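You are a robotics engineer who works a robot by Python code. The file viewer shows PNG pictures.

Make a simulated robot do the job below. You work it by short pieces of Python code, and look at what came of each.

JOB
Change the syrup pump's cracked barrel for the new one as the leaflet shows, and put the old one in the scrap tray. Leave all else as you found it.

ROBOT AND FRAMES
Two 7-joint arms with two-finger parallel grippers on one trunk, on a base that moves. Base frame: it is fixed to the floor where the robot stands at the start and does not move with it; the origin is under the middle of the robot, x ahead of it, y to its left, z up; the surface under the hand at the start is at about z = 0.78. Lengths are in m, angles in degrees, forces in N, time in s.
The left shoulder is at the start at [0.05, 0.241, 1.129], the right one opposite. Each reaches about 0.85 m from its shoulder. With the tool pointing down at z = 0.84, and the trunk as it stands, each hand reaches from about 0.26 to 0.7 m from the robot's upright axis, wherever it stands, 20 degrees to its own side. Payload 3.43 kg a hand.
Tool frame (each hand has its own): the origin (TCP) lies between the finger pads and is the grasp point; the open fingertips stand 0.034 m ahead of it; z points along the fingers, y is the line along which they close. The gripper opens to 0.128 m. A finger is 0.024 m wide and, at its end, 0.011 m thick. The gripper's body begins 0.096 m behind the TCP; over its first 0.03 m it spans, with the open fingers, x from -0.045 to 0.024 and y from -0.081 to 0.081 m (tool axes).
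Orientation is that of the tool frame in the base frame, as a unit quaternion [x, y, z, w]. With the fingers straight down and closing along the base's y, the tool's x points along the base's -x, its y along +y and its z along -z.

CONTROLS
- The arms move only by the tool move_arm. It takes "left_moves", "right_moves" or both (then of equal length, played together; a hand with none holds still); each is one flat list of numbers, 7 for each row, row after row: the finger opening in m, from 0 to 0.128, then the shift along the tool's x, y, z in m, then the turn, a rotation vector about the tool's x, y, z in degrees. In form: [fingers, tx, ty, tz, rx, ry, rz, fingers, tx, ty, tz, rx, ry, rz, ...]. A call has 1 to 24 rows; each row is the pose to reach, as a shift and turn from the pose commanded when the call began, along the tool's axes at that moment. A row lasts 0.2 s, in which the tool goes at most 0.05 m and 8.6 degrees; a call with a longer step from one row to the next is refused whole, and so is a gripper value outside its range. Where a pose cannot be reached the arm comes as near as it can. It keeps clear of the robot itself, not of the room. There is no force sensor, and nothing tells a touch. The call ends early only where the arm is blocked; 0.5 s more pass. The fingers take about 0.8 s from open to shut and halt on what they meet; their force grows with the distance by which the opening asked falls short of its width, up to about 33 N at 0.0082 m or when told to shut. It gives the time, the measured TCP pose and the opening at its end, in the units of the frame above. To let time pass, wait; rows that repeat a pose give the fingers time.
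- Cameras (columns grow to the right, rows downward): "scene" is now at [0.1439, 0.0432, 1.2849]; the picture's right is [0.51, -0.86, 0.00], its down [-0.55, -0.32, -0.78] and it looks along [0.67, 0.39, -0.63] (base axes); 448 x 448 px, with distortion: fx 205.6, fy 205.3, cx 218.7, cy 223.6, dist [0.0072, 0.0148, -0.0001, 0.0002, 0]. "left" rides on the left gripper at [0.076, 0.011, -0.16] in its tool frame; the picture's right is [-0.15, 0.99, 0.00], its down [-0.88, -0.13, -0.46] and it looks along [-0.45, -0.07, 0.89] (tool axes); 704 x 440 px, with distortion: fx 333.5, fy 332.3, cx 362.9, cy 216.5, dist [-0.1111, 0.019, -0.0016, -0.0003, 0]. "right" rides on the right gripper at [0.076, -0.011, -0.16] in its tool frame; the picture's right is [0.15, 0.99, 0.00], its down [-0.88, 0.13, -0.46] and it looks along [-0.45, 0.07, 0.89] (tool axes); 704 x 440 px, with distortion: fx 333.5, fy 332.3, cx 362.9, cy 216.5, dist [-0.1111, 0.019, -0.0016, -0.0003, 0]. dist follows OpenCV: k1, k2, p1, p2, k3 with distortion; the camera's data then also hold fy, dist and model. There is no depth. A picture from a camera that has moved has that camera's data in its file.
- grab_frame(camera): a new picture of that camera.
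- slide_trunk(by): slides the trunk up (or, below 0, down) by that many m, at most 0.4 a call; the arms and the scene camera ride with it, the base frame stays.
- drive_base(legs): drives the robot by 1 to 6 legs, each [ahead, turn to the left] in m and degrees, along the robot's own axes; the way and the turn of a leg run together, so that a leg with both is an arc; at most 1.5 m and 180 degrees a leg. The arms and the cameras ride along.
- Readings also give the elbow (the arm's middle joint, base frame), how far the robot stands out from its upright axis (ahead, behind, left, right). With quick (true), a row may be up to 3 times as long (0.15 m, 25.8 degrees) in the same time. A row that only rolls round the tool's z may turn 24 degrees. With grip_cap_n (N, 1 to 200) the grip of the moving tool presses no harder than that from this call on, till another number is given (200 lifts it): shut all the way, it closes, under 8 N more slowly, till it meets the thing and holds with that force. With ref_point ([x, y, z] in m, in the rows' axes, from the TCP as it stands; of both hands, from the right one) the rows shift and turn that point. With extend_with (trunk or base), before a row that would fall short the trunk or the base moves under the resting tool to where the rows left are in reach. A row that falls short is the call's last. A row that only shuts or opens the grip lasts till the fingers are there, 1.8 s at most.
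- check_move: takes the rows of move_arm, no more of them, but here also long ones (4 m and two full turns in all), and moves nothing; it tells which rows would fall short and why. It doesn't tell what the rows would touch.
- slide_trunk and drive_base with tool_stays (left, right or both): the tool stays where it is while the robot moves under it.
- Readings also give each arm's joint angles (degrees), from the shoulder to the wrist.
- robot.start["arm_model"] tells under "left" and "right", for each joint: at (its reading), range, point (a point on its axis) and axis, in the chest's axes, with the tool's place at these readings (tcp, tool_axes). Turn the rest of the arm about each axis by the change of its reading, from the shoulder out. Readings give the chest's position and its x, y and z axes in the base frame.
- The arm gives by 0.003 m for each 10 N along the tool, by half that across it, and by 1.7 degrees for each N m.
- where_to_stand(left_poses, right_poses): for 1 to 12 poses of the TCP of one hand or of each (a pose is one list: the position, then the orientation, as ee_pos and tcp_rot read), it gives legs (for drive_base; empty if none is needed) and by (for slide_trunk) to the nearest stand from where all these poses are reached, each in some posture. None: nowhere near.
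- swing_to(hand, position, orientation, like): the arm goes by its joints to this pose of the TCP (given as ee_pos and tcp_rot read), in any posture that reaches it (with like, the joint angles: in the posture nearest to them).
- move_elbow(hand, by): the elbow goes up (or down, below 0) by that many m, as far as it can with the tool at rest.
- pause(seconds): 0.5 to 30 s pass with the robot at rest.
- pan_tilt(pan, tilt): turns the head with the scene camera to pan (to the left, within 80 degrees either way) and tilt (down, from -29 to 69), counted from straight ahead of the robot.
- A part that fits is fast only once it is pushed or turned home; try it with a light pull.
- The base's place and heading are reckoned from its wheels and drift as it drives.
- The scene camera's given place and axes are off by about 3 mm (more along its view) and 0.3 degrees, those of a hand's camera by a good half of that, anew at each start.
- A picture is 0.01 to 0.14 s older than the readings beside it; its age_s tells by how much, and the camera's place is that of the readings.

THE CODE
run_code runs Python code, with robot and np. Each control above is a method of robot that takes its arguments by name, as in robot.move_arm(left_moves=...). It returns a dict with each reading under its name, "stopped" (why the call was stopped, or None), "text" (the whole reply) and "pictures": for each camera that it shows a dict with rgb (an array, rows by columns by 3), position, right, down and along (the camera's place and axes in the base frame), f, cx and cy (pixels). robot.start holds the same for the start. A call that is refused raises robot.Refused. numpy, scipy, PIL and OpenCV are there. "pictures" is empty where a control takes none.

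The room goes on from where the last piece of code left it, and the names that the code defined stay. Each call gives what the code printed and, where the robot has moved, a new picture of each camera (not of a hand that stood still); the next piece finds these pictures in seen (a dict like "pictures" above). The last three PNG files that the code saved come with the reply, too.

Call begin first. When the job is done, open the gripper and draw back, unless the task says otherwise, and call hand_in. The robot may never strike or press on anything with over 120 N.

Request:
begin()

```text
The code runs in /workdir/runs/start0.
clock: 0.0
left_ee_pos: [0.3219, 0.3617, 1.1051]
left_tcp_rot: [0.001, 1.0, 0.0, 0.0]
left_grip_width: 0.1279
left_joint angles: [3.5, 121.7, 20.0, 114.0, 128.6, -96.0, 30.9]
left_elbow: [0.0588, 0.5002, 1.2955]
right_ee_pos: [0.4381, 0.0356, 1.0425]
right_tcp_rot: [0.0, 1.0, -0.001, -0.001]
right_grip_width: 0.128
right_joint angles: [95.4, 1.6, -68.6, 77.7, 90.8, -112.1, 77.3]
right_elbow: [0.3567, -0.2302, 1.1661]
trunk travel left (down, up): [-0.3, 0.101]
robot x, y, heading: [0.0019, 0.002, -0.1]
stands out: [0.484, 0.28, 0.575, 0.3]
chest position: [0.0002, -0.0011, 1.1287]
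chest axes: [[1.0, 0.0, 0.0], [0.0, 1.0, 0.0], [0.0, 0.0, 1.0]]
head pan, tilt: [30.3, 39.2]
at 0 s; pictures: scene, right, left
```

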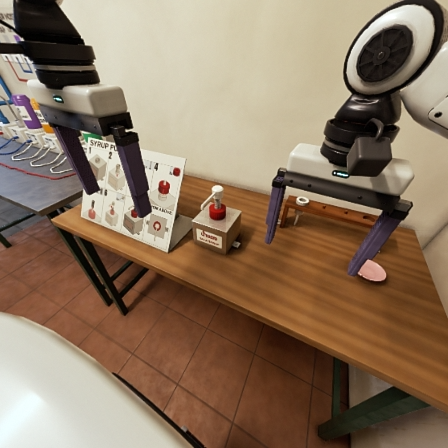

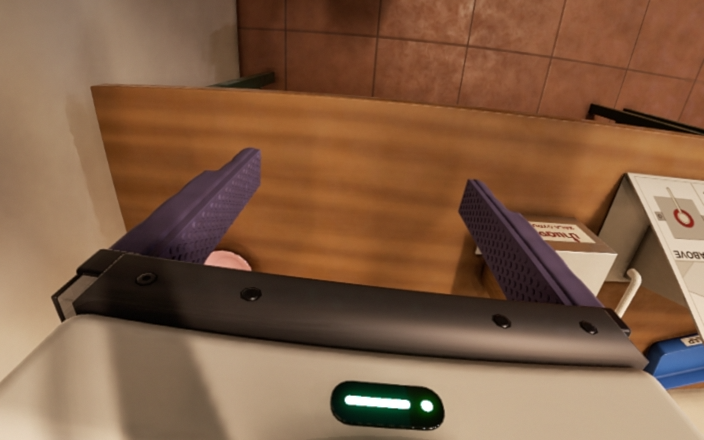

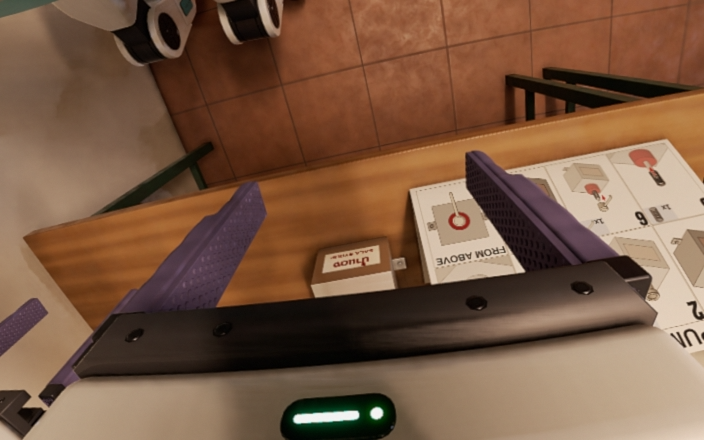

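```python
import numpy as np, cv2, json
from PIL import Image
from scipy.spatial.transform import Rotation as R
np.set_printoptions(precision=4, suppress=True)
s=robot.start
for k,v in s.items():
    if k=='pictures':
        for c,p in v.items():
            print(c,{kk:(vv if kk!='rgb' else vv.shape) for kk,vv in p.items()})
    else: print(k,v)
im=s['pictures']['scene']['rgb']
Image.fromarray(im).resize((1344,1344),Image.LANCZOS).save('a.png')
```

```text
stopped None
text clock: 0.0
left_ee_pos: [0.3219, 0.3617, 1.1051]
left_tcp_rot: [0.001, 1.0, 0.0, 0.0]
left_grip_width: 0.1279
left_joint angles: [3.5, 121.7, 20.0, 114.0, 128.6, -96.0, 30.9]
left_elbow: [0.0588, 0.5002, 1.2955]
right_ee_pos: [0.4381, 0.0356, 1.0425]
right_tcp_rot: [0.0, 1.0, -0.001, -0.001]
right_grip_width: 0.128
right_joint angles: [95.4, 1.6, -68.6, 77.7, 90.8, -112.1, 77.3]
right_elbow: [0.3567, -0.2302, 1.1661]
trunk travel left (down, up): [-0.3, 0.101]
robot x, y, heading: [0.0019, 0.002, -0.1]
stands out: [0.484, 0.28, 0.575, 0.3]
chest position: [0.0002, -0.0011, 1.1287]
chest axes: [[1.0, 0.0, 0.0], [0.0, 1.0, 0.0], [0.0, 0.0, 1.0]]
head pan, tilt: [30.3, 39.2]
clock 0.0
left_ee_pos [0.3219, 0.3617, 1.1051]
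left_tcp_rot [0.001, 1.0, 0.0, 0.0]
left_grip_width 0.1279
left_joint angles [3.5, 121.7, 20.0, 114.0, 128.6, -96.0, 30.9]
left_elbow [0.0588, 0.5002, 1.2955]
right_ee_pos [0.4381, 0.0356, 1.0425]
right_tcp_rot [0.0, 1.0, -0.001, -0.001]
right_grip_width 0.128
right_joint angles [95.4, 1.6, -68.6, 77.7, 90.8, -112.1, 77.3]
right_elbow [0.3567, -0.2302, 1.1661]
trunk travel left (down, up) [-0.3, 0.101]
robot x, y, heading [0.0019, 0.002, -0.1]
stands out [0.484, 0.28, 0.575, 0.3]
chest position [0.0002, -0.0011, 1.1287]
chest axes [[1.0, 0.0, 0.0], [0.0, 1.0, 0.0], [0.0, 0.0, 1.0]]
head pan, tilt [30.3, 39.2]
scene {'position': array([0.1439, 0.0432, 1.2849]), 'right': array([ 0.505 , -0.8631,  0.    ]), 'down': array([-0.5452, -0.319 , -0.7752]), 'along': array([ 0.6691,  0.3915, -0.6317]), 'f': 205.6, 'cx': 218.7, 'cy': 223.6, 'fy': 205.3, 'dist': array([ 0.0072,  0.0148, -0.0001,  0.0002,  0.    ]), 'model': 'radial', 'age_s': 0.044, 'rgb': (448, 448, 3)}
right {'position': array([0.3644, 0.0245, 1.2024]), 'right': array([-0.1462,  0.9892,  0.0001]), 'down': array([0.8803, 0.13  , 0.4562]), 'along': array([ 0.4513,  0.0669, -0.8899]), 'f': 333.5, 'cx': 362.9, 'cy': 216.5, 'fy': 332.3, 'dist': array([-0.1111,  0.019 , -0.0016, -0.0003,  0.    ]), 'model': 'radial', 'age_s': 0.025, 'rgb': (440, 704, 3)}
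left {'position': array([0.2446, 0.3734, 1.2647]), 'right': array([0.145 , 0.9895, 0.0003]), 'down': array([ 0.8808, -0.1292,  0.4557]), 'along': array([ 0.4509, -0.0658, -0.8902]), 'f': 333.5, 'cx': 362.9, 'cy': 216.5, 'fy': 332.3, 'dist': array([-0.1111,  0.019 , -0.0016, -0.0003,  0.    ]), 'model': 'radial', 'age_s': 0.046, 'rgb': (440, 704, 3)}
arm_model {'left': {'at': [3.55, 121.72, 19.99, 113.99, 128.65, -96.0, 30.88], 'range': [[-66.0, 170.0], [-23.0, 147.0], [-147.0, 147.0], [2.0, 144.0], [-164.0, 164.0], [-115.0, 115.0], [-172.0, 172.0]], 'point': [[0.05, 0.1768, 0.0], [0.05, 0.2412, 0.0], [0.047, 0.3203, 0.0488], [0.0583, 0.5012, 0.1696], [0.1472, 0.4664, 0.1921], [0.3213, 0.3623, 0.2135], [0.3213, 0.3623, 0.1585]], 'axis': [[0.0, -1.0, 0.0], [0.9981, 0.0, 0.0619], [0.0325, -0.8506, -0.5248], [0.3906, 0.4941, -0.7767], [-0.8537, 0.5101, -0.1049], [-0.5129, -0.8584, 0.0001], [-0.0003, 0.0002, 1.0]], 'slides': [False, False, False, False, False, False, False], 'tcp': [0.3214, 0.3623, -0.0225], 'tool_axes': [[-1.0, -0.0003, -0.0003], [-0.0003, 1.0, -0.0002], [0.0003, -0.0002, -1.0]]}, 'right': {'at': [95.35, 1.56, -68.62, 77.67, 90.81, -112.14, 77.29], 'range': [[-66.0, 170.0], [-23.0, 147.0], [-147.0, 147.0], [2.0, 144.0], [-164.0, 164.0], [-115.0, 115.0], [-172.0, 172.0]], 'point': [[0.05, -0.1767, 0.0], [0.05, -0.2411, 0.0], [0.1426, -0.2437, 0.0087], [0.3584, -0.2309, 0.0362], [0.3974, -0.1487, 0.0726], [0.439, 0.0356, 0.1495], [0.439, 0.0356, 0.0945]], 'axis': [[0.0, -1.0, 0.0], [0.0933, 0.0, -0.9956], [0.9953, -0.0271, 0.0932], [-0.0967, -0.3644, 0.9262], [0.2039, 0.9036, 0.3768], [0.9755, -0.2201, -0.0001], [-0.0001, 0.0, -1.0]], 'slides': [False, False, False, False, False, False, False], 'tcp': [0.439, 0.0356, -0.0865], 'tool_axes': [[-1.0, 0.0001, 0.0001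], [0.0001, 1.0, 0.0], [-0.0001, 0.0, -1.0]]}}
at 0 s; pictures: a.png
```

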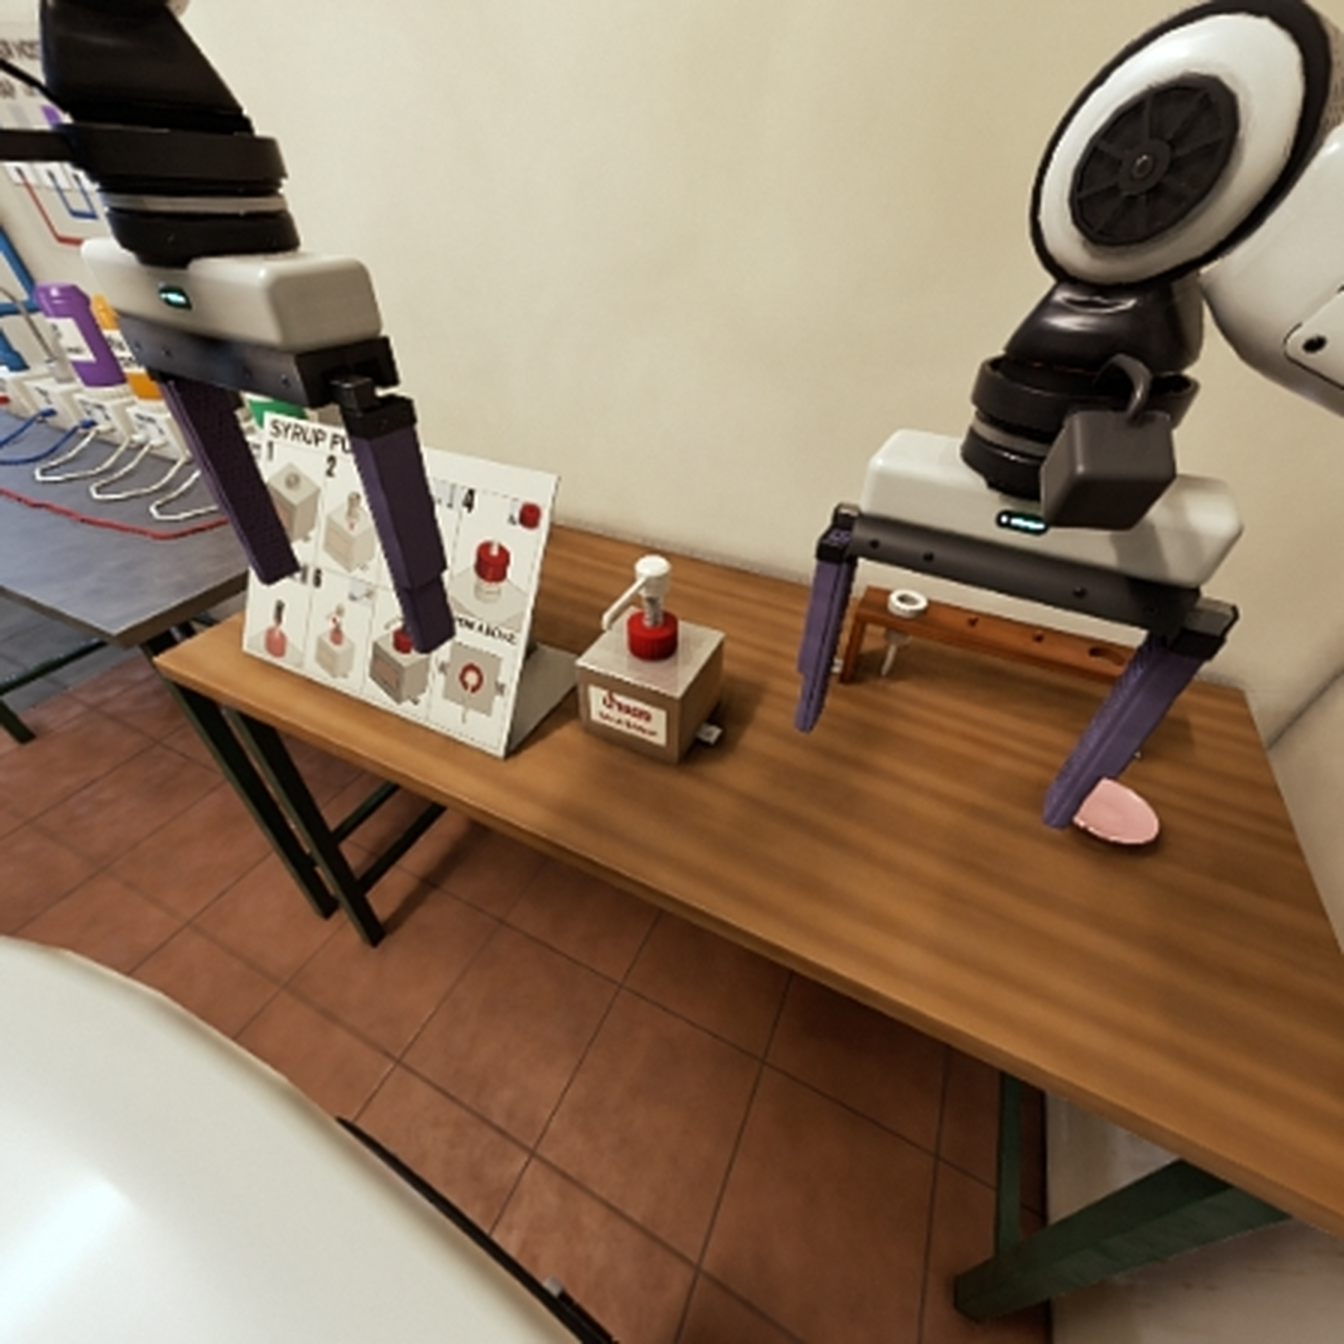

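```python
def K(p): return np.array([[p['f'],0,p['cx']],[0,p.get('fy',p['f']),p['cy']],[0,0,1.]])
def Rc(p): return np.array([p['right'],p['down'],p['along']]).T
def ray(p,u,v):
    n=cv2.undistortPointsIter(np.array([[[u,v]]],float),K(p),np.array(p['dist'],float),None,None,(3,100,1e-10))[0,0]
    d=Rc(p)@np.array([n[0],n[1],1.]); return np.array(p['position']),d/np.linalg.norm(d)
def onz(p,u,v,z):
    o,d=ray(p,u,v); return o+d*(z-o[2])/d[2]
def proj(p,X):
    X=np.atleast_2d(np.array(X,float)); c=(X-p['position'])@Rc(p)
    uv,_=cv2.projectPoints(c,np.zeros(3),np.zeros(3),K(p),np.array(p['dist'],float)); return uv[:,0,:].squeeze()
def tri(obs):
    A=np.zeros((3,3));b=np.zeros(3);rs=[]
    for p,u,v in obs:
        o,d=ray(p,u,v);M=np.eye(3)-np.outer(d,d);A+=M;b+=M@o;rs.append((o,M))
    X=np.linalg.solve(A,b); return X,[round(float(np.linalg.norm(M@(X-o))),4) for o,M in rs]
def crop(p,x0,y0,x1,y1,sc=4,name='a.png',rot=False,grid=0):
    im=p['rgb'] if isinstance(p,dict) else p
    c=np.ascontiguousarray(im[y0:y1,x0:x1]); c=cv2.resize(c,None,fx=sc,fy=sc,interpolation=cv2.INTER_CUBIC)
    if grid:
        for x in range((x0//grid+1)*grid,x1,grid):
            X=int((x-x0+.5)*sc); cv2.line(c,(X,0),(X,8),(0,255,255),1); cv2.putText(c,str(x),(X-12,20),0,.4,(0,255,255),1)
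        for y in range((y0//grid+1)*grid,y1,grid):
            Y=int((y-y0+.5)*sc); cv2.line(c,(0,Y),(8,Y),(0,255,255),1); cv2.putText(c,str(y),(10,Y+4),0,.4,(0,255,255),1)
    if rot: c=c[::-1,::-1]
    Image.fromarray(np.ascontiguousarray(c)).save(name)
S0=s['pictures']['scene']
for n,(u,v) in dict(leafL=(243,652),leafR=(503,757),boxfr=(678,765),boxfl=(582,730),tabL=(157,660),tabfar=(1240,690),tabedge=(1000,1050),pink=(1115,815),rackL=(842,685),tabback=(600,535)).items():
    print(n,onz(S0,u/3,v/3,0.78))
L0=s['pictures']['left'];R0=s['pictures']['right']
print(onz(R0,92,87,.78),onz(R0,700,135,.78),onz(L0,25,236,.78),onz(L0,700,90,.78))
print(onz(L0,411,189,.78),onz(L0,667,140,.78),onz(R0,628,173,.78))
```

```text
leafL [0.4339 0.8534 0.78  ]
leafR [0.4628 0.4259 0.78  ]
boxfr [0.5501 0.2532 0.78  ]
boxfl [0.5414 0.3753 0.78  ]
tabL [0.3677 0.9319 0.78  ]
tabfar [ 1.0081 -0.2811  0.78  ]
tabedge [ 0.4255 -0.0841  0.78  ]
pink [ 0.713  -0.1548  0.78  ]
rackL [0.7724 0.1398 0.78  ]
tabback [0.9583 0.6351 0.78  ]
[ 0.4449 -0.3143  0.78  ] [0.3816 0.5089 0.78  ] [ 0.4396 -0.3054  0.78  ] [0.3507 0.8786 0.78  ]
[0.4529 0.4194 0.78  ] [0.4251 0.84   0.78  ] [0.4542 0.422  0.78  ]
at 0 s; pictures: none, as the robot has not moved
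```

```python
from scipy.spatial.transform import Slerp
last=dict(s)
CMD={h:[np.array(s[h+'_ee_pos']),R.from_quat(s[h+'_tcp_rot'])] for h in('left','right')}
GR={'left':0.128,'right':0.128}
def upd(r):
    global last
    last={**last,**r}; return r
def meas(h): return np.array(last[h+'_ee_pos']),R.from_quat(last[h+'_tcp_rot'])
def sync(h): CMD[h]=list(meas(h))
DOWN=R.from_quat([0,1,0,0])
def ori(yaw=0,pitch=0,roll=0):
    # yaw about base z; pitch: fingers swing from down toward +x (before yaw); roll about tool z
    return R.from_euler('z',yaw,degrees=True)*R.from_euler('y',-pitch,degrees=True)*DOWN*R.from_euler('z',roll,degrees=True)
def plan(h,wps,step=0.03,astep=7.5,start=None):
    p,q=start if start is not None else CMD[h]; out=[];g=GR[h]
    for w in wps:
        P=p if w[0] is None else np.array(w[0],float); Q=q if (len(w)<2 or w[1] is None) else w[1]
        g=g if (len(w)<3 or w[2] is None) else w[2]
        rv=(q.inv()*Q).as_rotvec()
        n=max(1,int(np.ceil(max(np.linalg.norm(P-p)/step,np.degrees(np.linalg.norm(rv))/astep)-1e-6)))
        for i in range(1,n+1): out.append((p+(P-p)*i/n,q*R.from_rotvec(rv*i/n),g))
        p,q=P,Q
    return out
def rows(h,poses):
    p,q=CMD[h];f=[]
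    for P,Q,g in poses: f+=[float(g)]+list(map(float,q.inv().apply(P-p)))+list(map(float,np.degrees((q.inv()*Q).as_rotvec())))
    return f
def status(h):
    p,q=meas(h);e=np.degrees((q*CMD[h][1].inv()).as_rotvec())
    print(h,'t',last['clock'],'pos',p,'err mm',np.round((p-CMD[h][0])*1000,1),'deg',np.round(e,1),'grip',last[h+'_grip_width'],'J',last[h+'_joint angles'])
def run(h,poses,quiet=False,**kw):
    for i in range(0,len(poses),24):
        ch=poses[i:i+24]
        r=upd(robot.move_arm(**{h+'_moves':rows(h,ch)},**kw))
        CMD[h]=[ch[-1][0],ch[-1][1]];GR[h]=ch[-1][2]
        if r['stopped']:
            print('STOPPED',r['stopped']);print(r['text']);status(h);sync(h);raise RuntimeError('stopped')
    if not quiet: status(h)
    return r
def go(h,pos=None,rot=None,g=None,step=0.03,astep=7.5,quiet=False,**kw):
    return run(h,plan(h,[(pos,rot,g)],step,astep),quiet,**kw)
def chk(h,wps):
    ps=[];p,q=CMD[h]
    ps=plan(h,wps,0.1,25)
    r=robot.check_move(**{h+'_moves':rows(h,ps[:24])});print(r['text']);return r
def snap(c):
    r=robot.grab_frame(camera=c);return r['pictures'][c]
chk('left',[([0.34,0.62,1.06],ori(0,55))])
```

```text
every row is in reach
at 0 s; pictures: scene
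```

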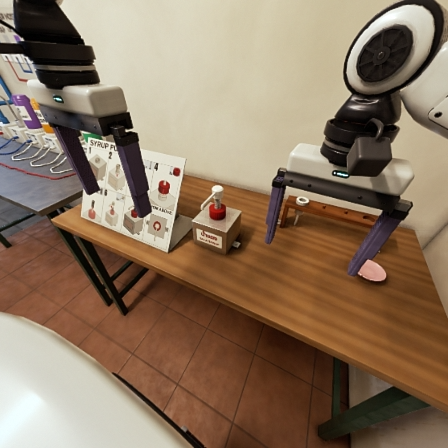

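```python
r=go('left',[0.34,0.62,1.06],ori(0,52))
p=snap('left');crop(p,0,0,704,440,2,'a.png',rot=True)
```

```text
left t 2.4 pos [0.3399 0.621  1.0627] err mm [-0.1  1.   2.7] deg [-0.1  0.   0.1] grip 0.1279 J [84.4, 126.5, -74.0, 105.5, 116.3, -51.7, -25.1]
at 2 s; pictures: scene, left, a.png
```

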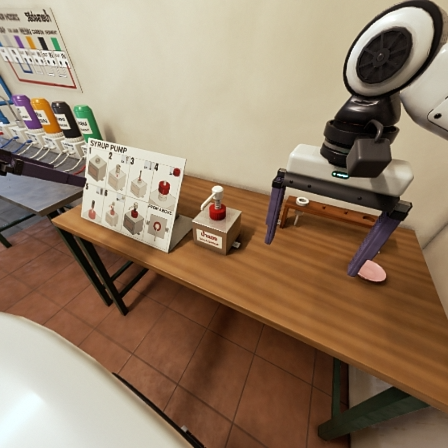

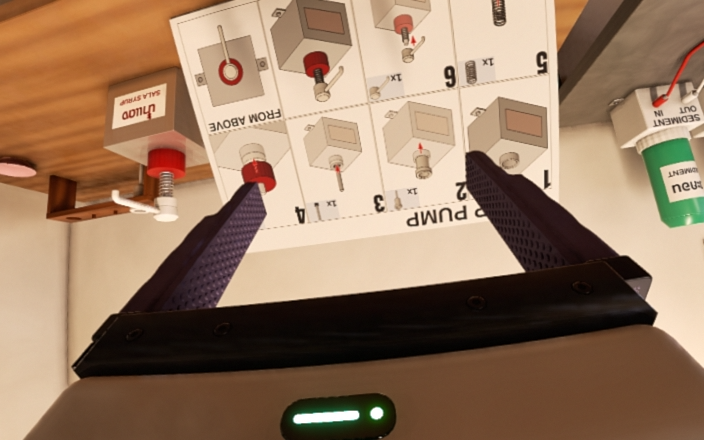

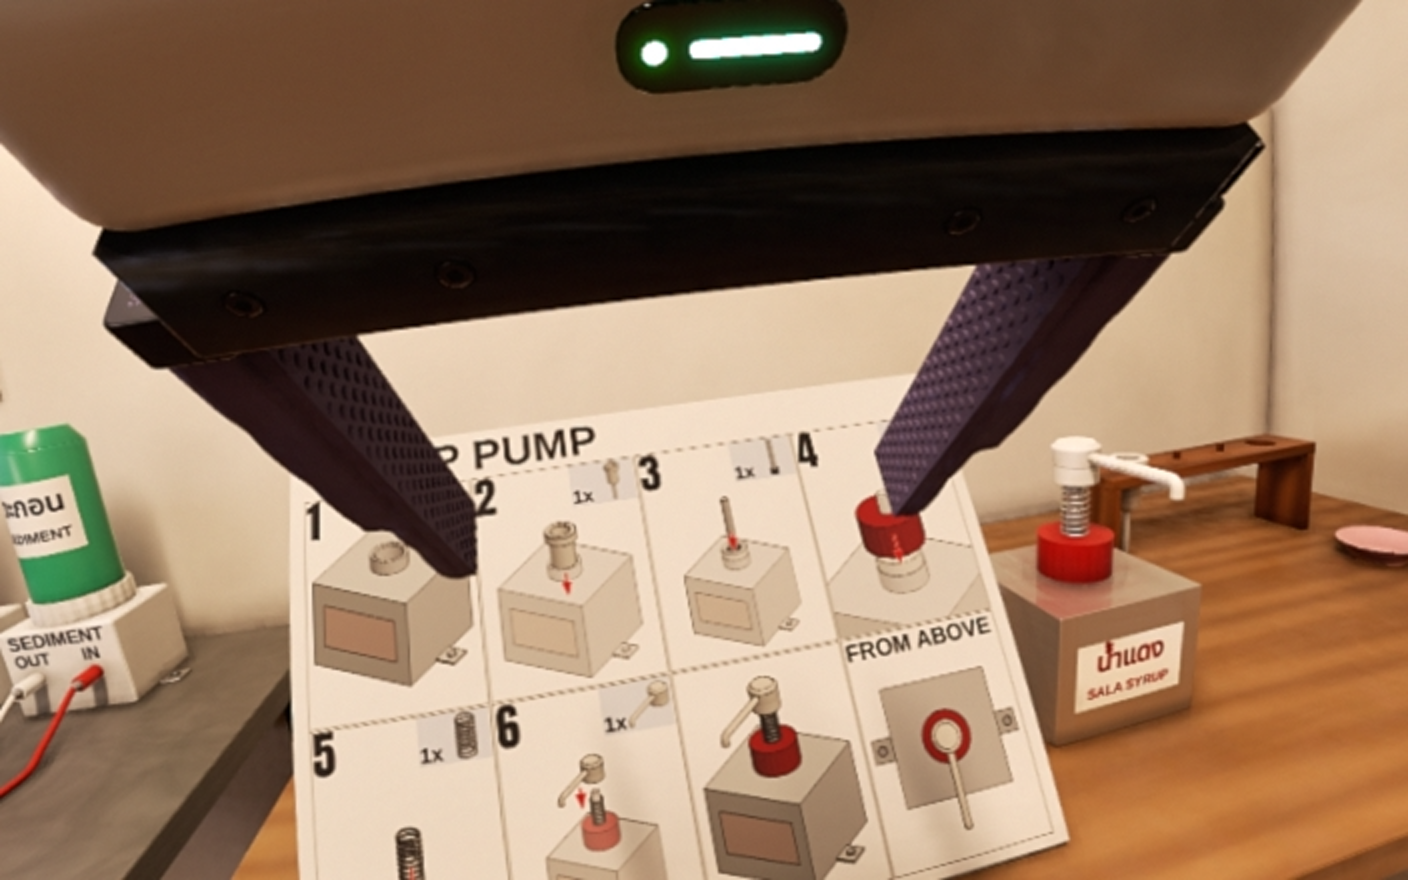

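```python
P1=p
print(tri([(S0,557/3,474/3),(P1,248,253)]))
print(tri([(S0,503/3,757/3),(P1,704-1069/2,440-843/2)]))
print(tri([(S0,652/3,566/3),(P1,704-1076/2,440-443/2)]))
r=go('left',[0.39,0.62,1.02],ori(0,50))
P2=snap('left');crop(P2,0,0,704,300,2,'a.png',rot=True)
```

```text
(array([0.6155, 0.4341, 1.0445]), [0.0024, 0.0024])
(array([0.4539, 0.4183, 0.7868]), [0.004, 0.004])
(array([0.601 , 0.3153, 0.9812]), [0.0021, 0.0021])
left t 3.5 pos [0.39   0.6213 1.0212] err mm [0.  1.3 1.2] deg [ 0.  -0.1  0. ] grip 0.1279 J [80.6, 118.0, -77.6, 102.5, 111.2, -45.1, -21.1]
at 3 s; pictures: scene, left, a.png
```

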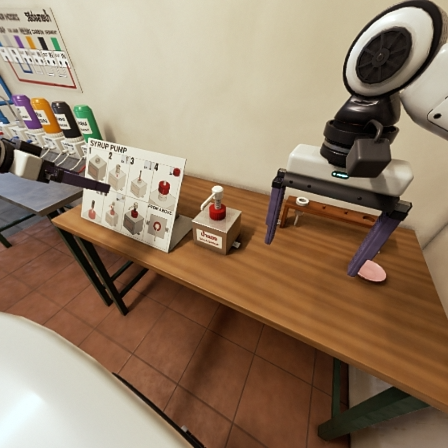

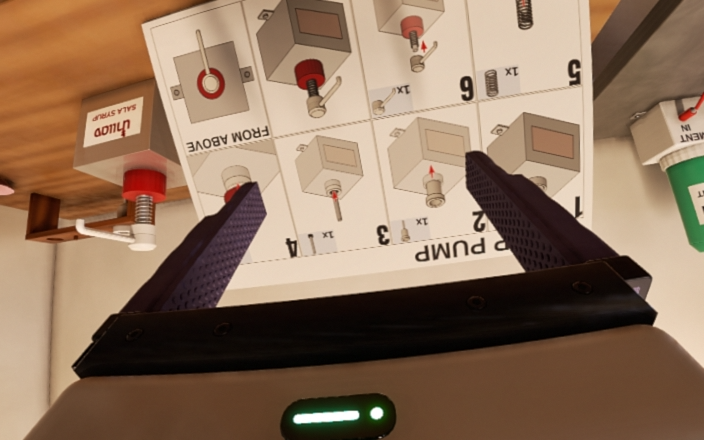

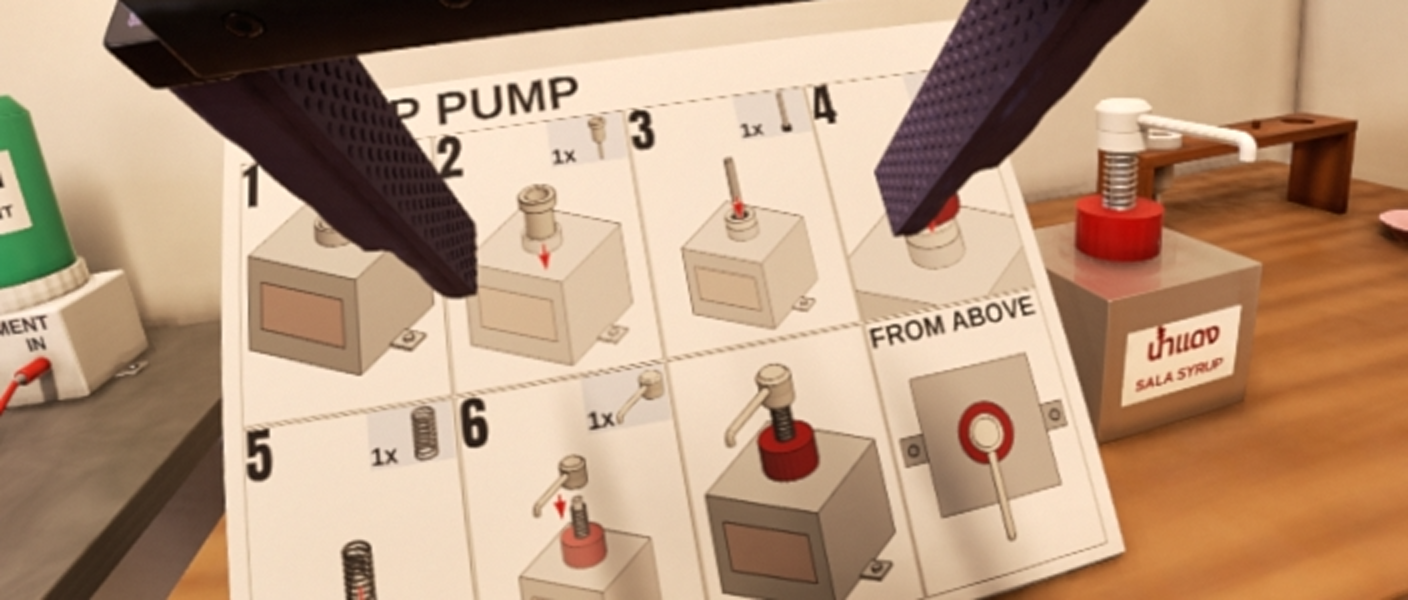

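```python
CAMT={}
for h in('left','right'):
    pp=s['pictures'][h];q=R.from_quat(s[h+'_tcp_rot']);CAMT[h]=(q.inv().apply(pp['position']-np.array(s[h+'_ee_pos'])),q.inv().as_matrix()@Rc(pp))
print(CAMT)
def viewpos(h,T,dist,rot,uv=(362,110)):
    t,M=CAMT[h];d=np.array([(uv[0]-362.9)/333.5,(uv[1]-216.5)/332.3,1]);d/=np.linalg.norm(d)
    return np.array(T)-rot.apply(t+M@d*dist)
nL=np.array([-0.85,-0.056,0.527]);oL=np.array([0.454,0.42,0.785])
def clearL(P,Q): return min((P+Q.apply([x,y,0.034])-oL)@nL for x in(-.012,.012) for y in(-.075,.075))
Q=ori(0,45);P=viewpos('left',[0.565,0.53,0.965],0.25,Q,(362,125));print(P,clearL(P,Q))
Q2=ori(0,40);Pb=viewpos('left',[0.475,0.73,0.845],0.25,Q2,(362,110));print(Pb,clearL(Pb,Q2))
assert clearL(P,Q)>0.04 and clearL(Pb,Q2)>0.04
go('left',P,Q);P3=snap('left');crop(P3,180,0,560,260,3.5,'a.png',rot=True)
go('left',Pb,Q2);P4=snap('left');crop(P4,150,0,560,260,3.5,'b.png',rot=True)
```

```text
{'left': (array([ 0.0773,  0.0115, -0.1596]), array([[-0.143 , -0.8811, -0.451 ],
       [ 0.9898, -0.1274, -0.0649],
       [-0.0003, -0.4557,  0.8902]])), 'right': (array([ 0.074 , -0.0114, -0.1597]), array([[ 0.1462, -0.8794, -0.4531],
       [ 0.9892,  0.1291,  0.0687],
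       [-0.0018, -0.4582,  0.8889]]))}
[0.524  0.5263 1.0445] 0.03127029400398316
[0.4476 0.7248 0.9357] 0.027561202152583734
Traceback (most recent call last):
  File "code6", line 13, in <module>
    assert clearL(P,Q)>0.04 and clearL(Pb,Q2)>0.04
           ^^^^^^^^^^^^^^^^^^^^^^^^^^^^^^^^^^^^^^^
AssertionError
at 3 s; pictures: none, as the robot has not moved
```

```python
P=viewpos('left',[0.565,0.53,0.965],0.27,Q,(362,125));Pb=viewpos('left',[0.475,0.73,0.845],0.272,Q2,(362,110))
print(clearL(P,Q),clearL(Pb,Q2))
go('left',P,Q);P3=snap('left');crop(P3,180,0,560,260,3.5,'a.png',rot=True)
go('left',Pb,Q2);P4=snap('left');crop(P4,150,0,560,260,3.5,'b.png',rot=True)
```

```text
0.05122072570225084 0.049256962637332036
left t 5.2 pos [0.506  0.5287 1.0565] err mm [-1.3  1.8  1. ] deg [ 0.1 -0.   0.1] grip 0.1279 J [73.3, 93.4, -57.0, 101.2, 87.0, -61.3, 9.8]
left t 7.2 pos [0.4313 0.7267 0.9512] err mm [0.4 1.3 1.2] deg [-0.2 -0.2 -0.2] grip 0.1279 J [68.0, 97.1, -71.4, 64.5, 118.8, -55.4, -40.5]
at 7 s; pictures: scene, left, a.png, b.png
```

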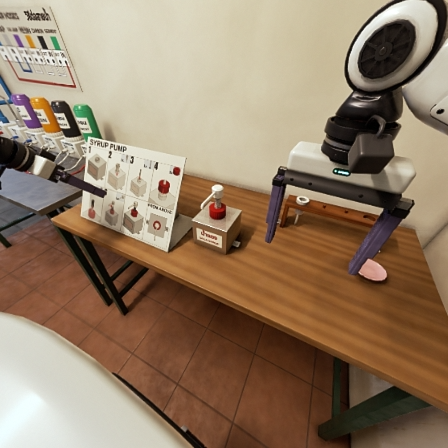

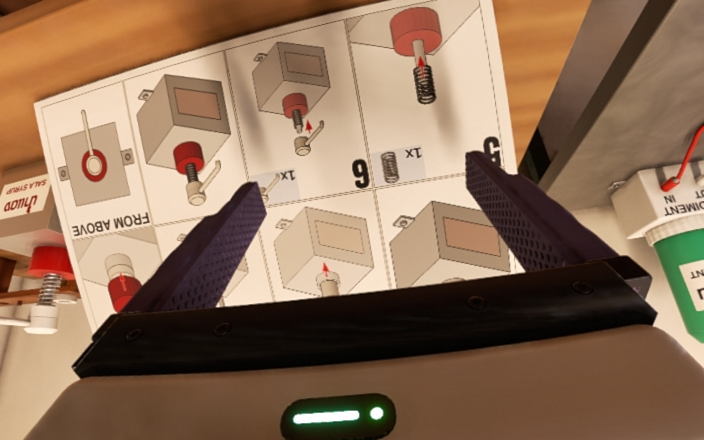

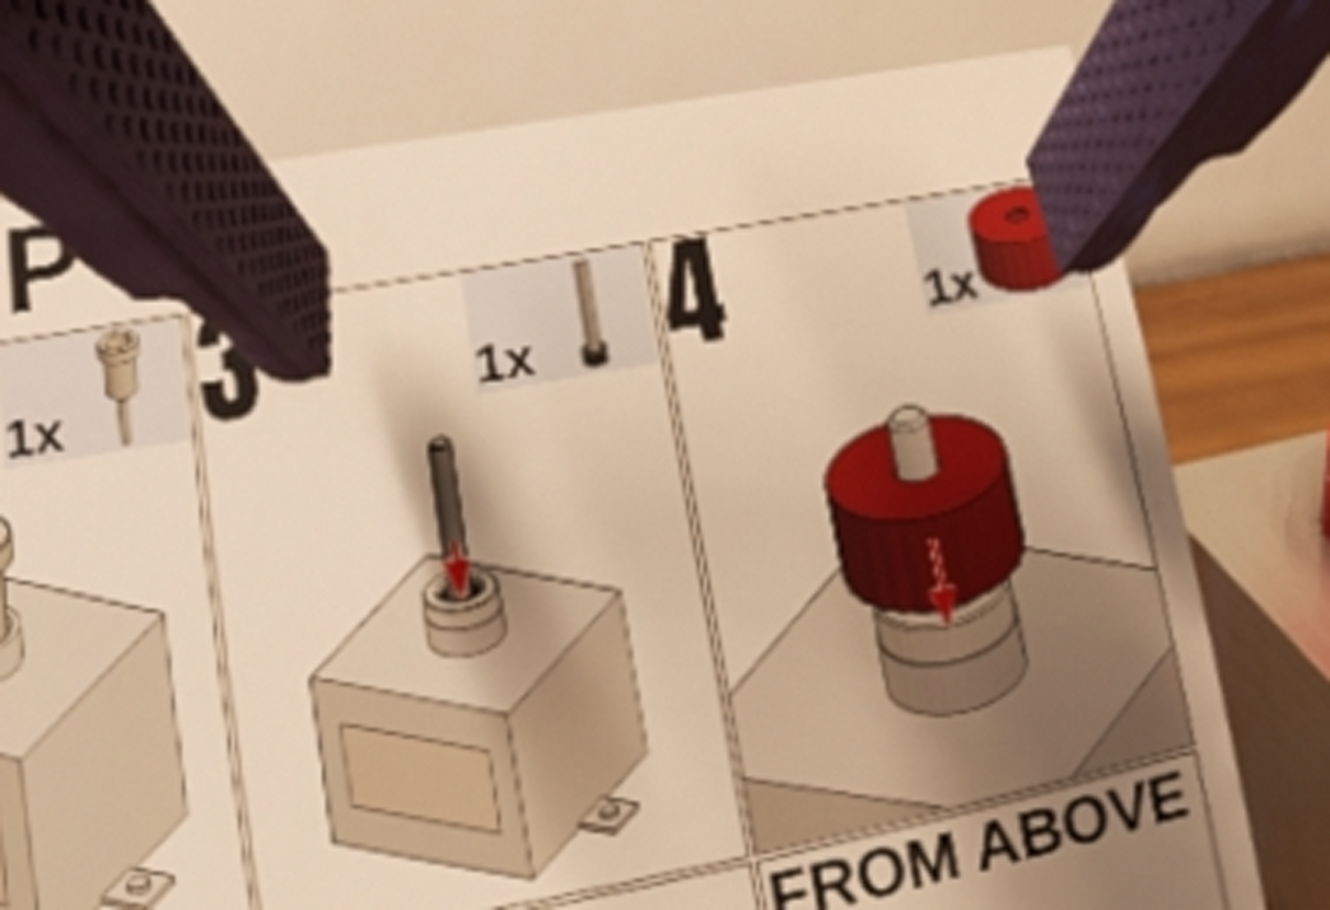

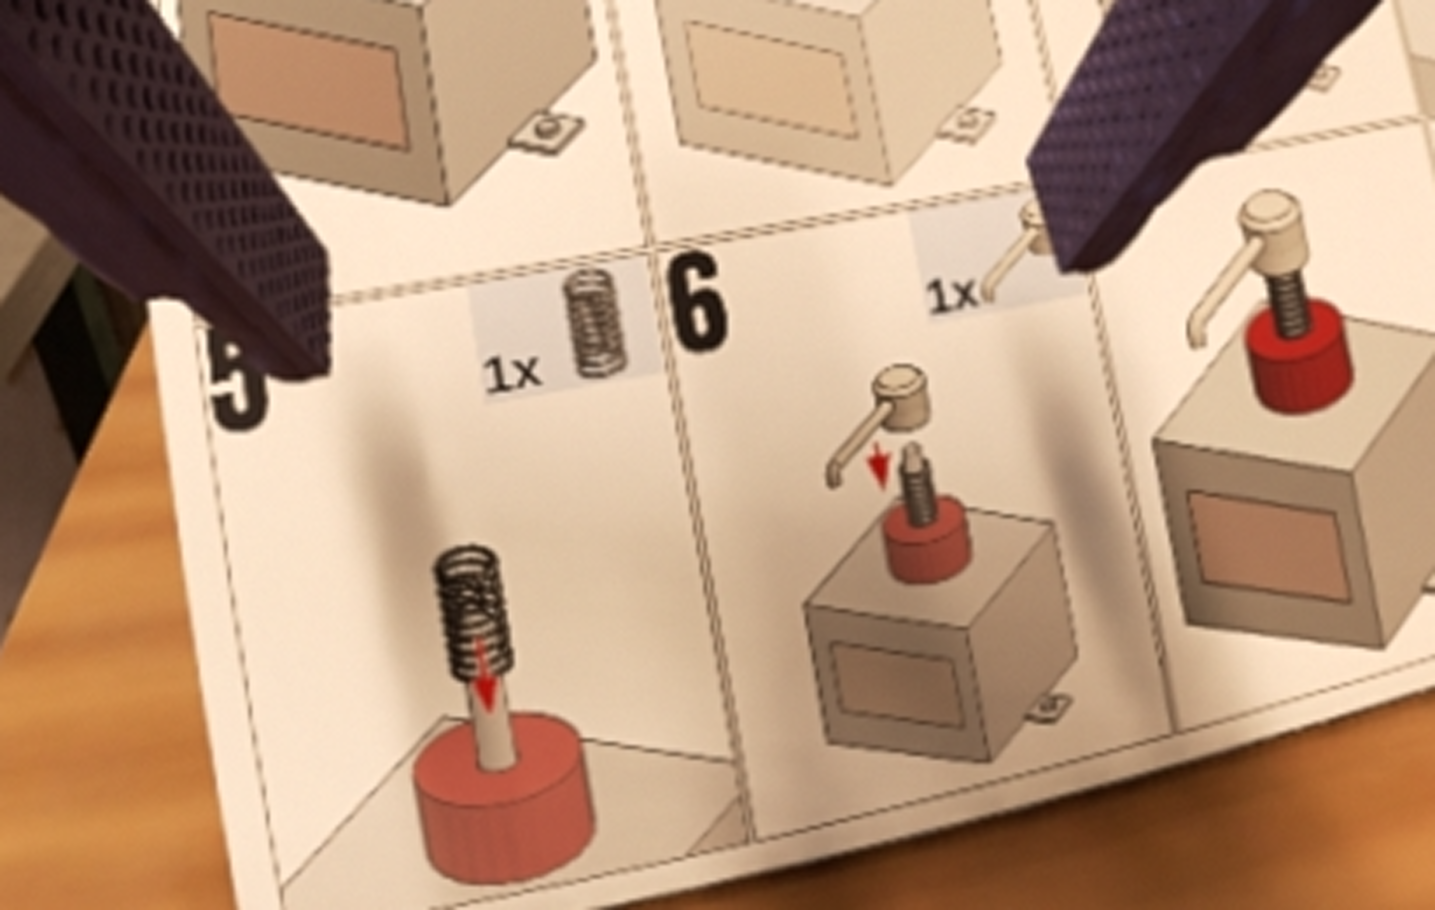

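```python
run('left',plan('left',[([0.36,0.62,1.06],ori(0,40)),([0.32,0.45,1.12],ori(0,10))]))
chk('right',[([0.60,0.0,1.12],ori(0,35))])
go('right',[0.60,0.0,1.12],ori(0,35))
V1=snap('right');crop(V1,0,0,704,300,2,'a.png',rot=True)
```

```text
left t 10.3 pos [0.3189 0.449  1.1222] err mm [-1.1 -1.   2.2] deg [0.2 0.2 0.1] grip 0.1279 J [28.2, 111.6, 1.4, 110.0, 116.6, -101.5, 19.6]
every row is in reach
right t 12.2 pos [ 0.6001 -0.0004  1.1207] err mm [ 0.1 -0.4  0.7] deg [ 0.2 -0.3  0.2] grip 0.128 J [109.7, 7.6, -83.3, 72.8, 74.1, -89.5, 64.3]
at 12 s; pictures: scene, right, left, a.png
```

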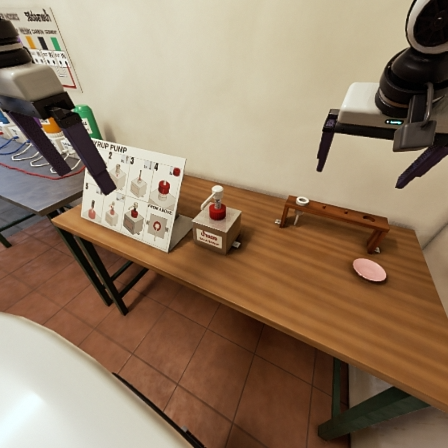

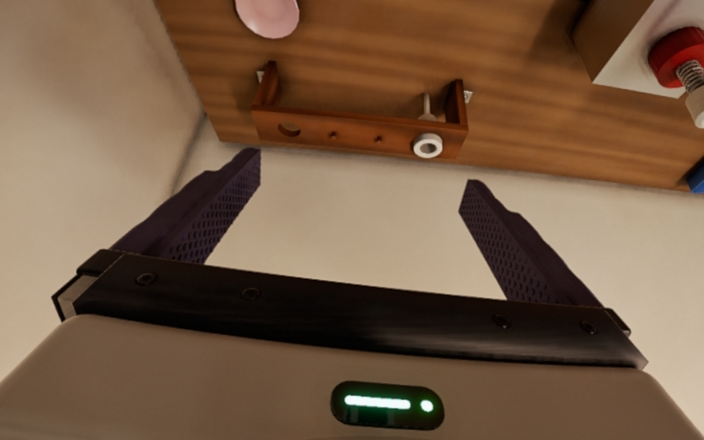

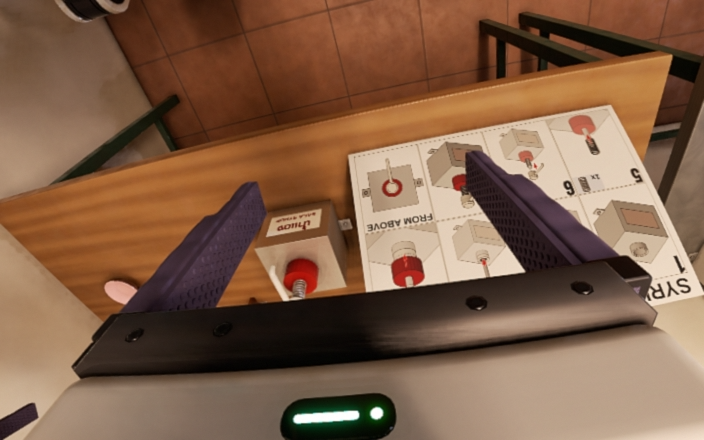

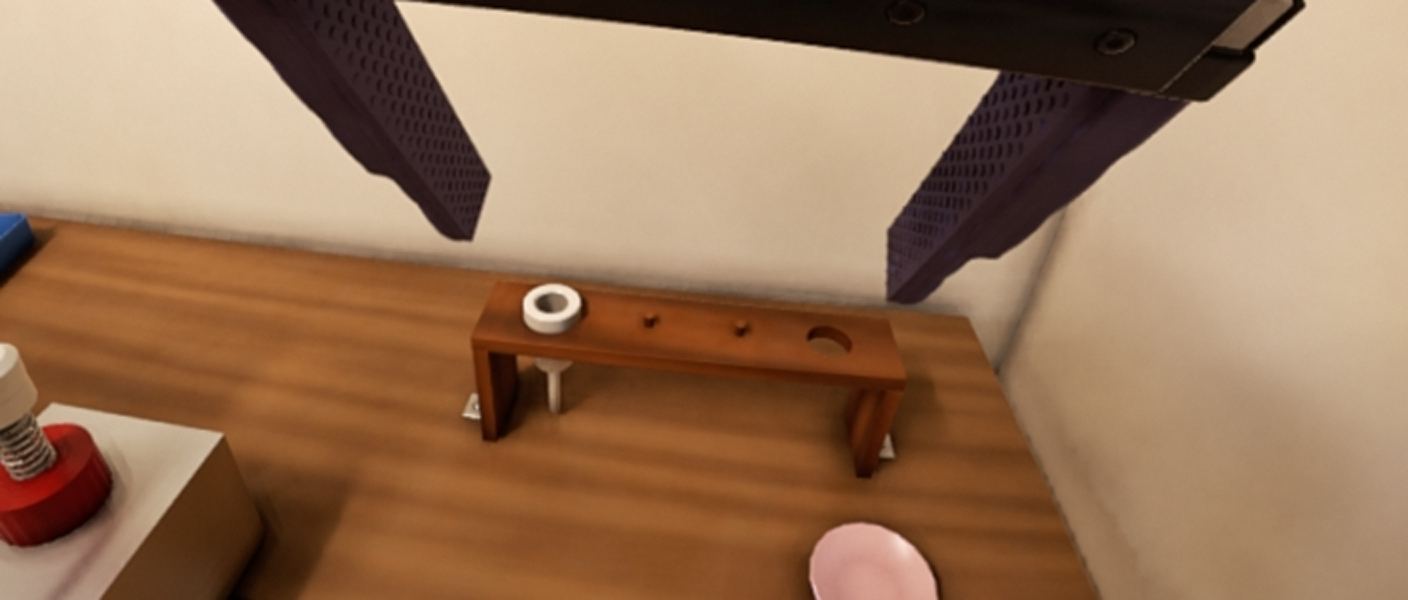

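```python
S1=seen['scene']
chk('right',[([0.60,0.2,1.13],ori(35,30))])
go('right',[0.60,0.2,1.13],ori(35,30))
V2=snap('right');crop(V2,0,0,704,300,2,'a.png',rot=True)
crop(S1,180,170,400,300,6,'b.png',grid=20)
```

```text
right hand would fall short: row 3 (row 3: the arm would meet the robot's body; short by 0.05 m and 9.0 degrees; no clear posture reaches the last pose from here; it does with the base 0.1 m ahead and 0.0 to the left; it does with the tool turned by [9.0, -12.0, 0.0] degrees about the base axes; with extend_with the robot looks for a place from which the rows are in reach)
right t 13.8 pos [0.6013 0.1466 1.1273] err mm [  1.3 -53.4  -2.7] deg [ 0.5 -1.2 -8.9] grip 0.128 J [109.0, -16.7, -75.9, 38.1, 78.8, -82.4, 30.1]
at 14 s; pictures: scene, right, a.png, b.png
```

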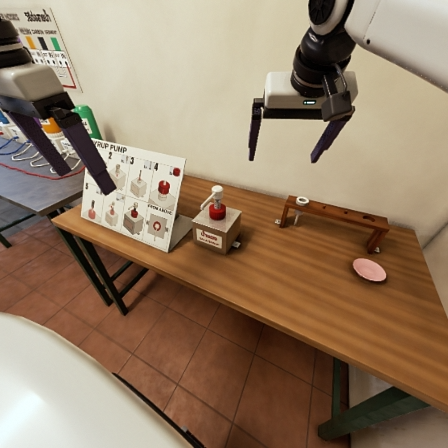

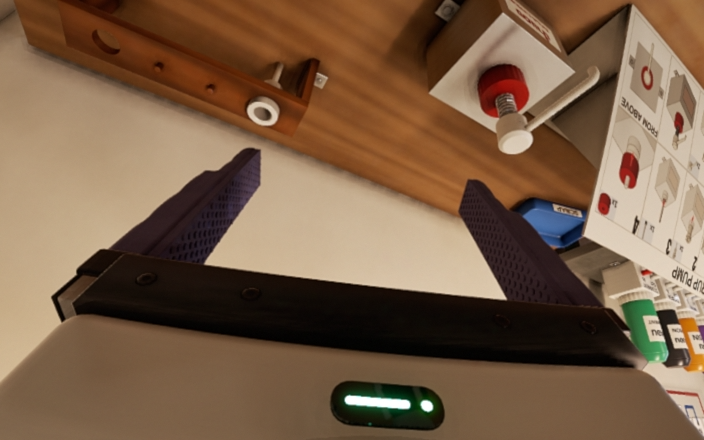

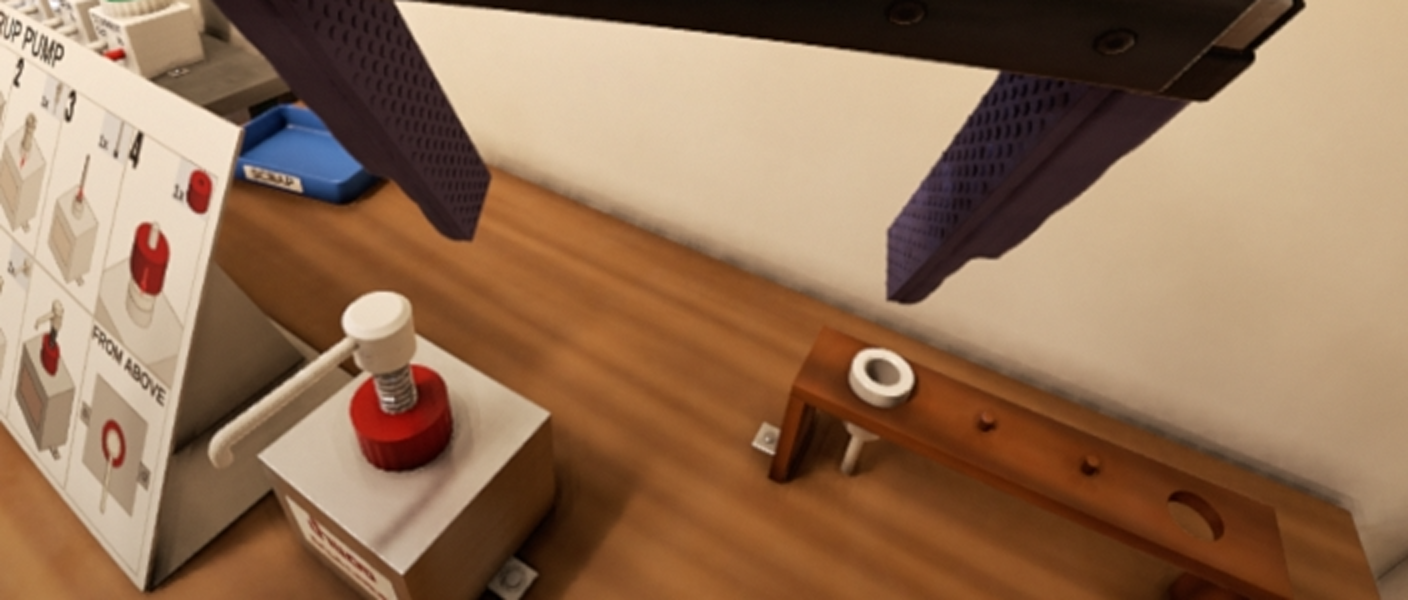

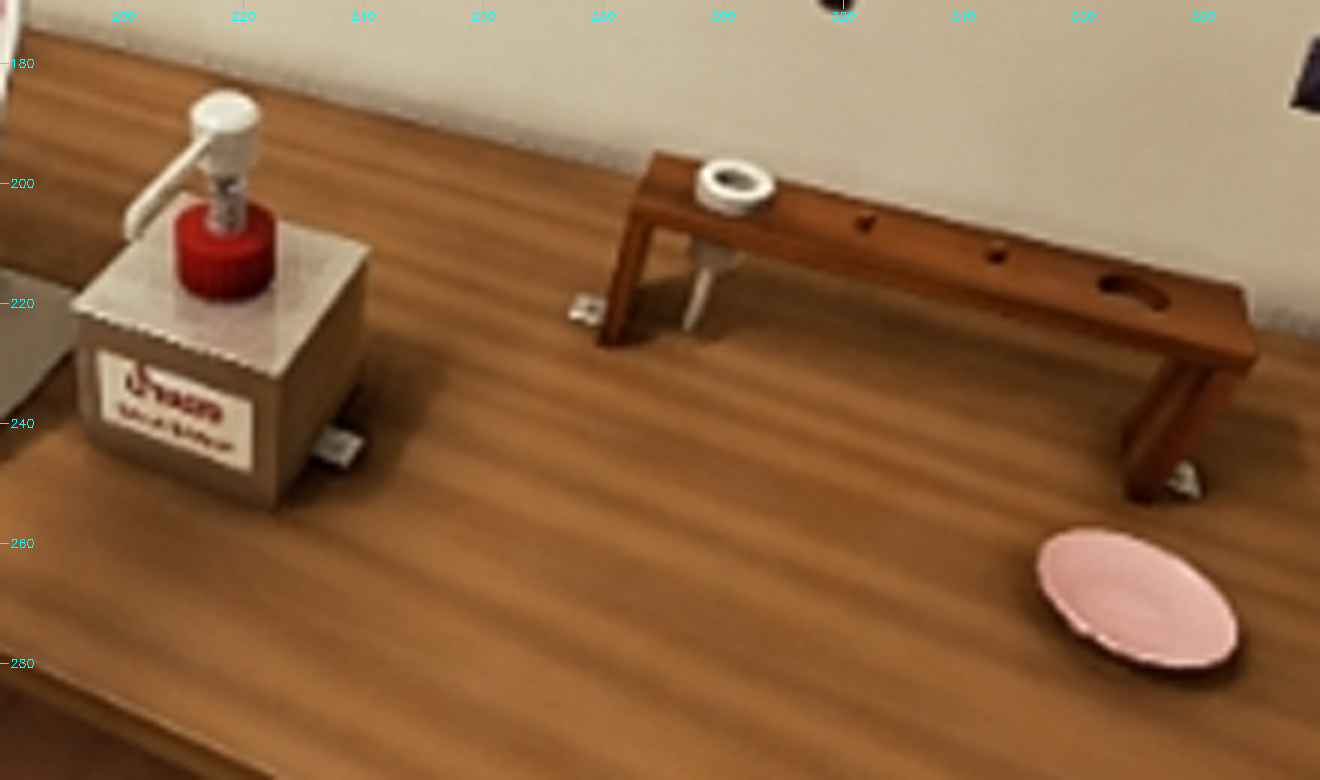

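```python
print(last['text'])
sync('right')
def run(h,poses,quiet=False,**kw):
    for i in range(0,len(poses),24):
        ch=poses[i:i+24]
        r=upd(robot.move_arm(**{h+'_moves':rows(h,ch)},**kw))
        CMD[h]=[ch[-1][0],ch[-1][1]];GR[h]=ch[-1][2]
        if r['stopped'] or 'short' in r['text']:
            print('STOPPED/SHORT',r['stopped']);print(r['text']);status(h);sync(h);raise RuntimeError('stopped')
    if not quiet: status(h)
    return r
print('wall foot',[onz(R0,u,v,0) for u,v in[(238,5),(240,70)]],[onz(L0,u,v,0) for u,v in[(150,70),(195,170)]])
print('wheels',[onz(L0,u,v,0.1) for u,v in[(150,60),(250,42)]])
print('legs',[onz(L0,u,v,0) for u,v in[(210,147),(508,80),(546,72)]],onz(R0,272,77,0))
r=upd(robot.pan_tilt(pan=-50,tilt=65));A=r['pictures'].get('scene') or snap('scene');crop(A,0,0,448,448,2,'a.png')
r=upd(robot.pan_tilt(pan=0,tilt=65));B=r['pictures'].get('scene') or snap('scene');crop(B,0,0,448,448,2,'b.png')
```

```text
clock: 13.8
left_ee_pos: [0.3207, 0.4504, 1.1211]
left_tcp_rot: [-0.002, 0.996, -0.001, 0.086]
left_grip_width: 0.1279
left_joint angles: [28.4, 111.4, 1.1, 109.9, 116.6, -101.4, 19.4]
left_elbow: [0.0158, 0.5315, 1.2386]
right_ee_pos: [0.6013, 0.1466, 1.1273]
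right_tcp_rot: [-0.218, 0.938, 0.059, 0.263]
right_grip_width: 0.128
right_joint angles: [109.0, -16.7, -75.9, 38.1, 78.8, -82.4, 30.1]
right_elbow: [0.3243, -0.1351, 1.2292]
right hand out of reach, approached as far as the arm can: row 6 (row 6: the arm would meet the robot's body; short by 0.022 m and 4.0 degrees)
right joints allow a turn about the tool's z of: [140.0, -200.0]
trunk travel left (down, up): [-0.3, 0.101]
robot x, y, heading: [0.0019, 0.002, -0.1]
stands out: [0.659, 0.28, 0.597, 0.304]
chest position: [-0.0008, -0.0003, 1.1268]
chest axes: [[1.0, -0.0001, 0.0], [0.0001, 1.0, 0.0001], [0.0, -0.0001, 1.0]]
head pan, tilt: [30.3, 39.2]
wall foot [array([ 0.2792, -0.3913,  0.    ]), array([ 0.4798, -0.3808,  0.    ])] [array([ 0.1729, -0.4058,  0.    ]), array([ 0.5741, -0.3684,  0.    ])]
wheels [array([ 0.1483, -0.332 ,  0.1   ]), array([0.1604, 0.0213, 0.1   ])]
legs [array([ 0.4923, -0.2722,  0.    ]), array([0.4086, 0.8836, 0.    ]), array([0.3954, 1.0269, 0.    ])] [ 0.4895 -0.2699  0.    ]
at 17 s; pictures: scene, a.png, b.png
```

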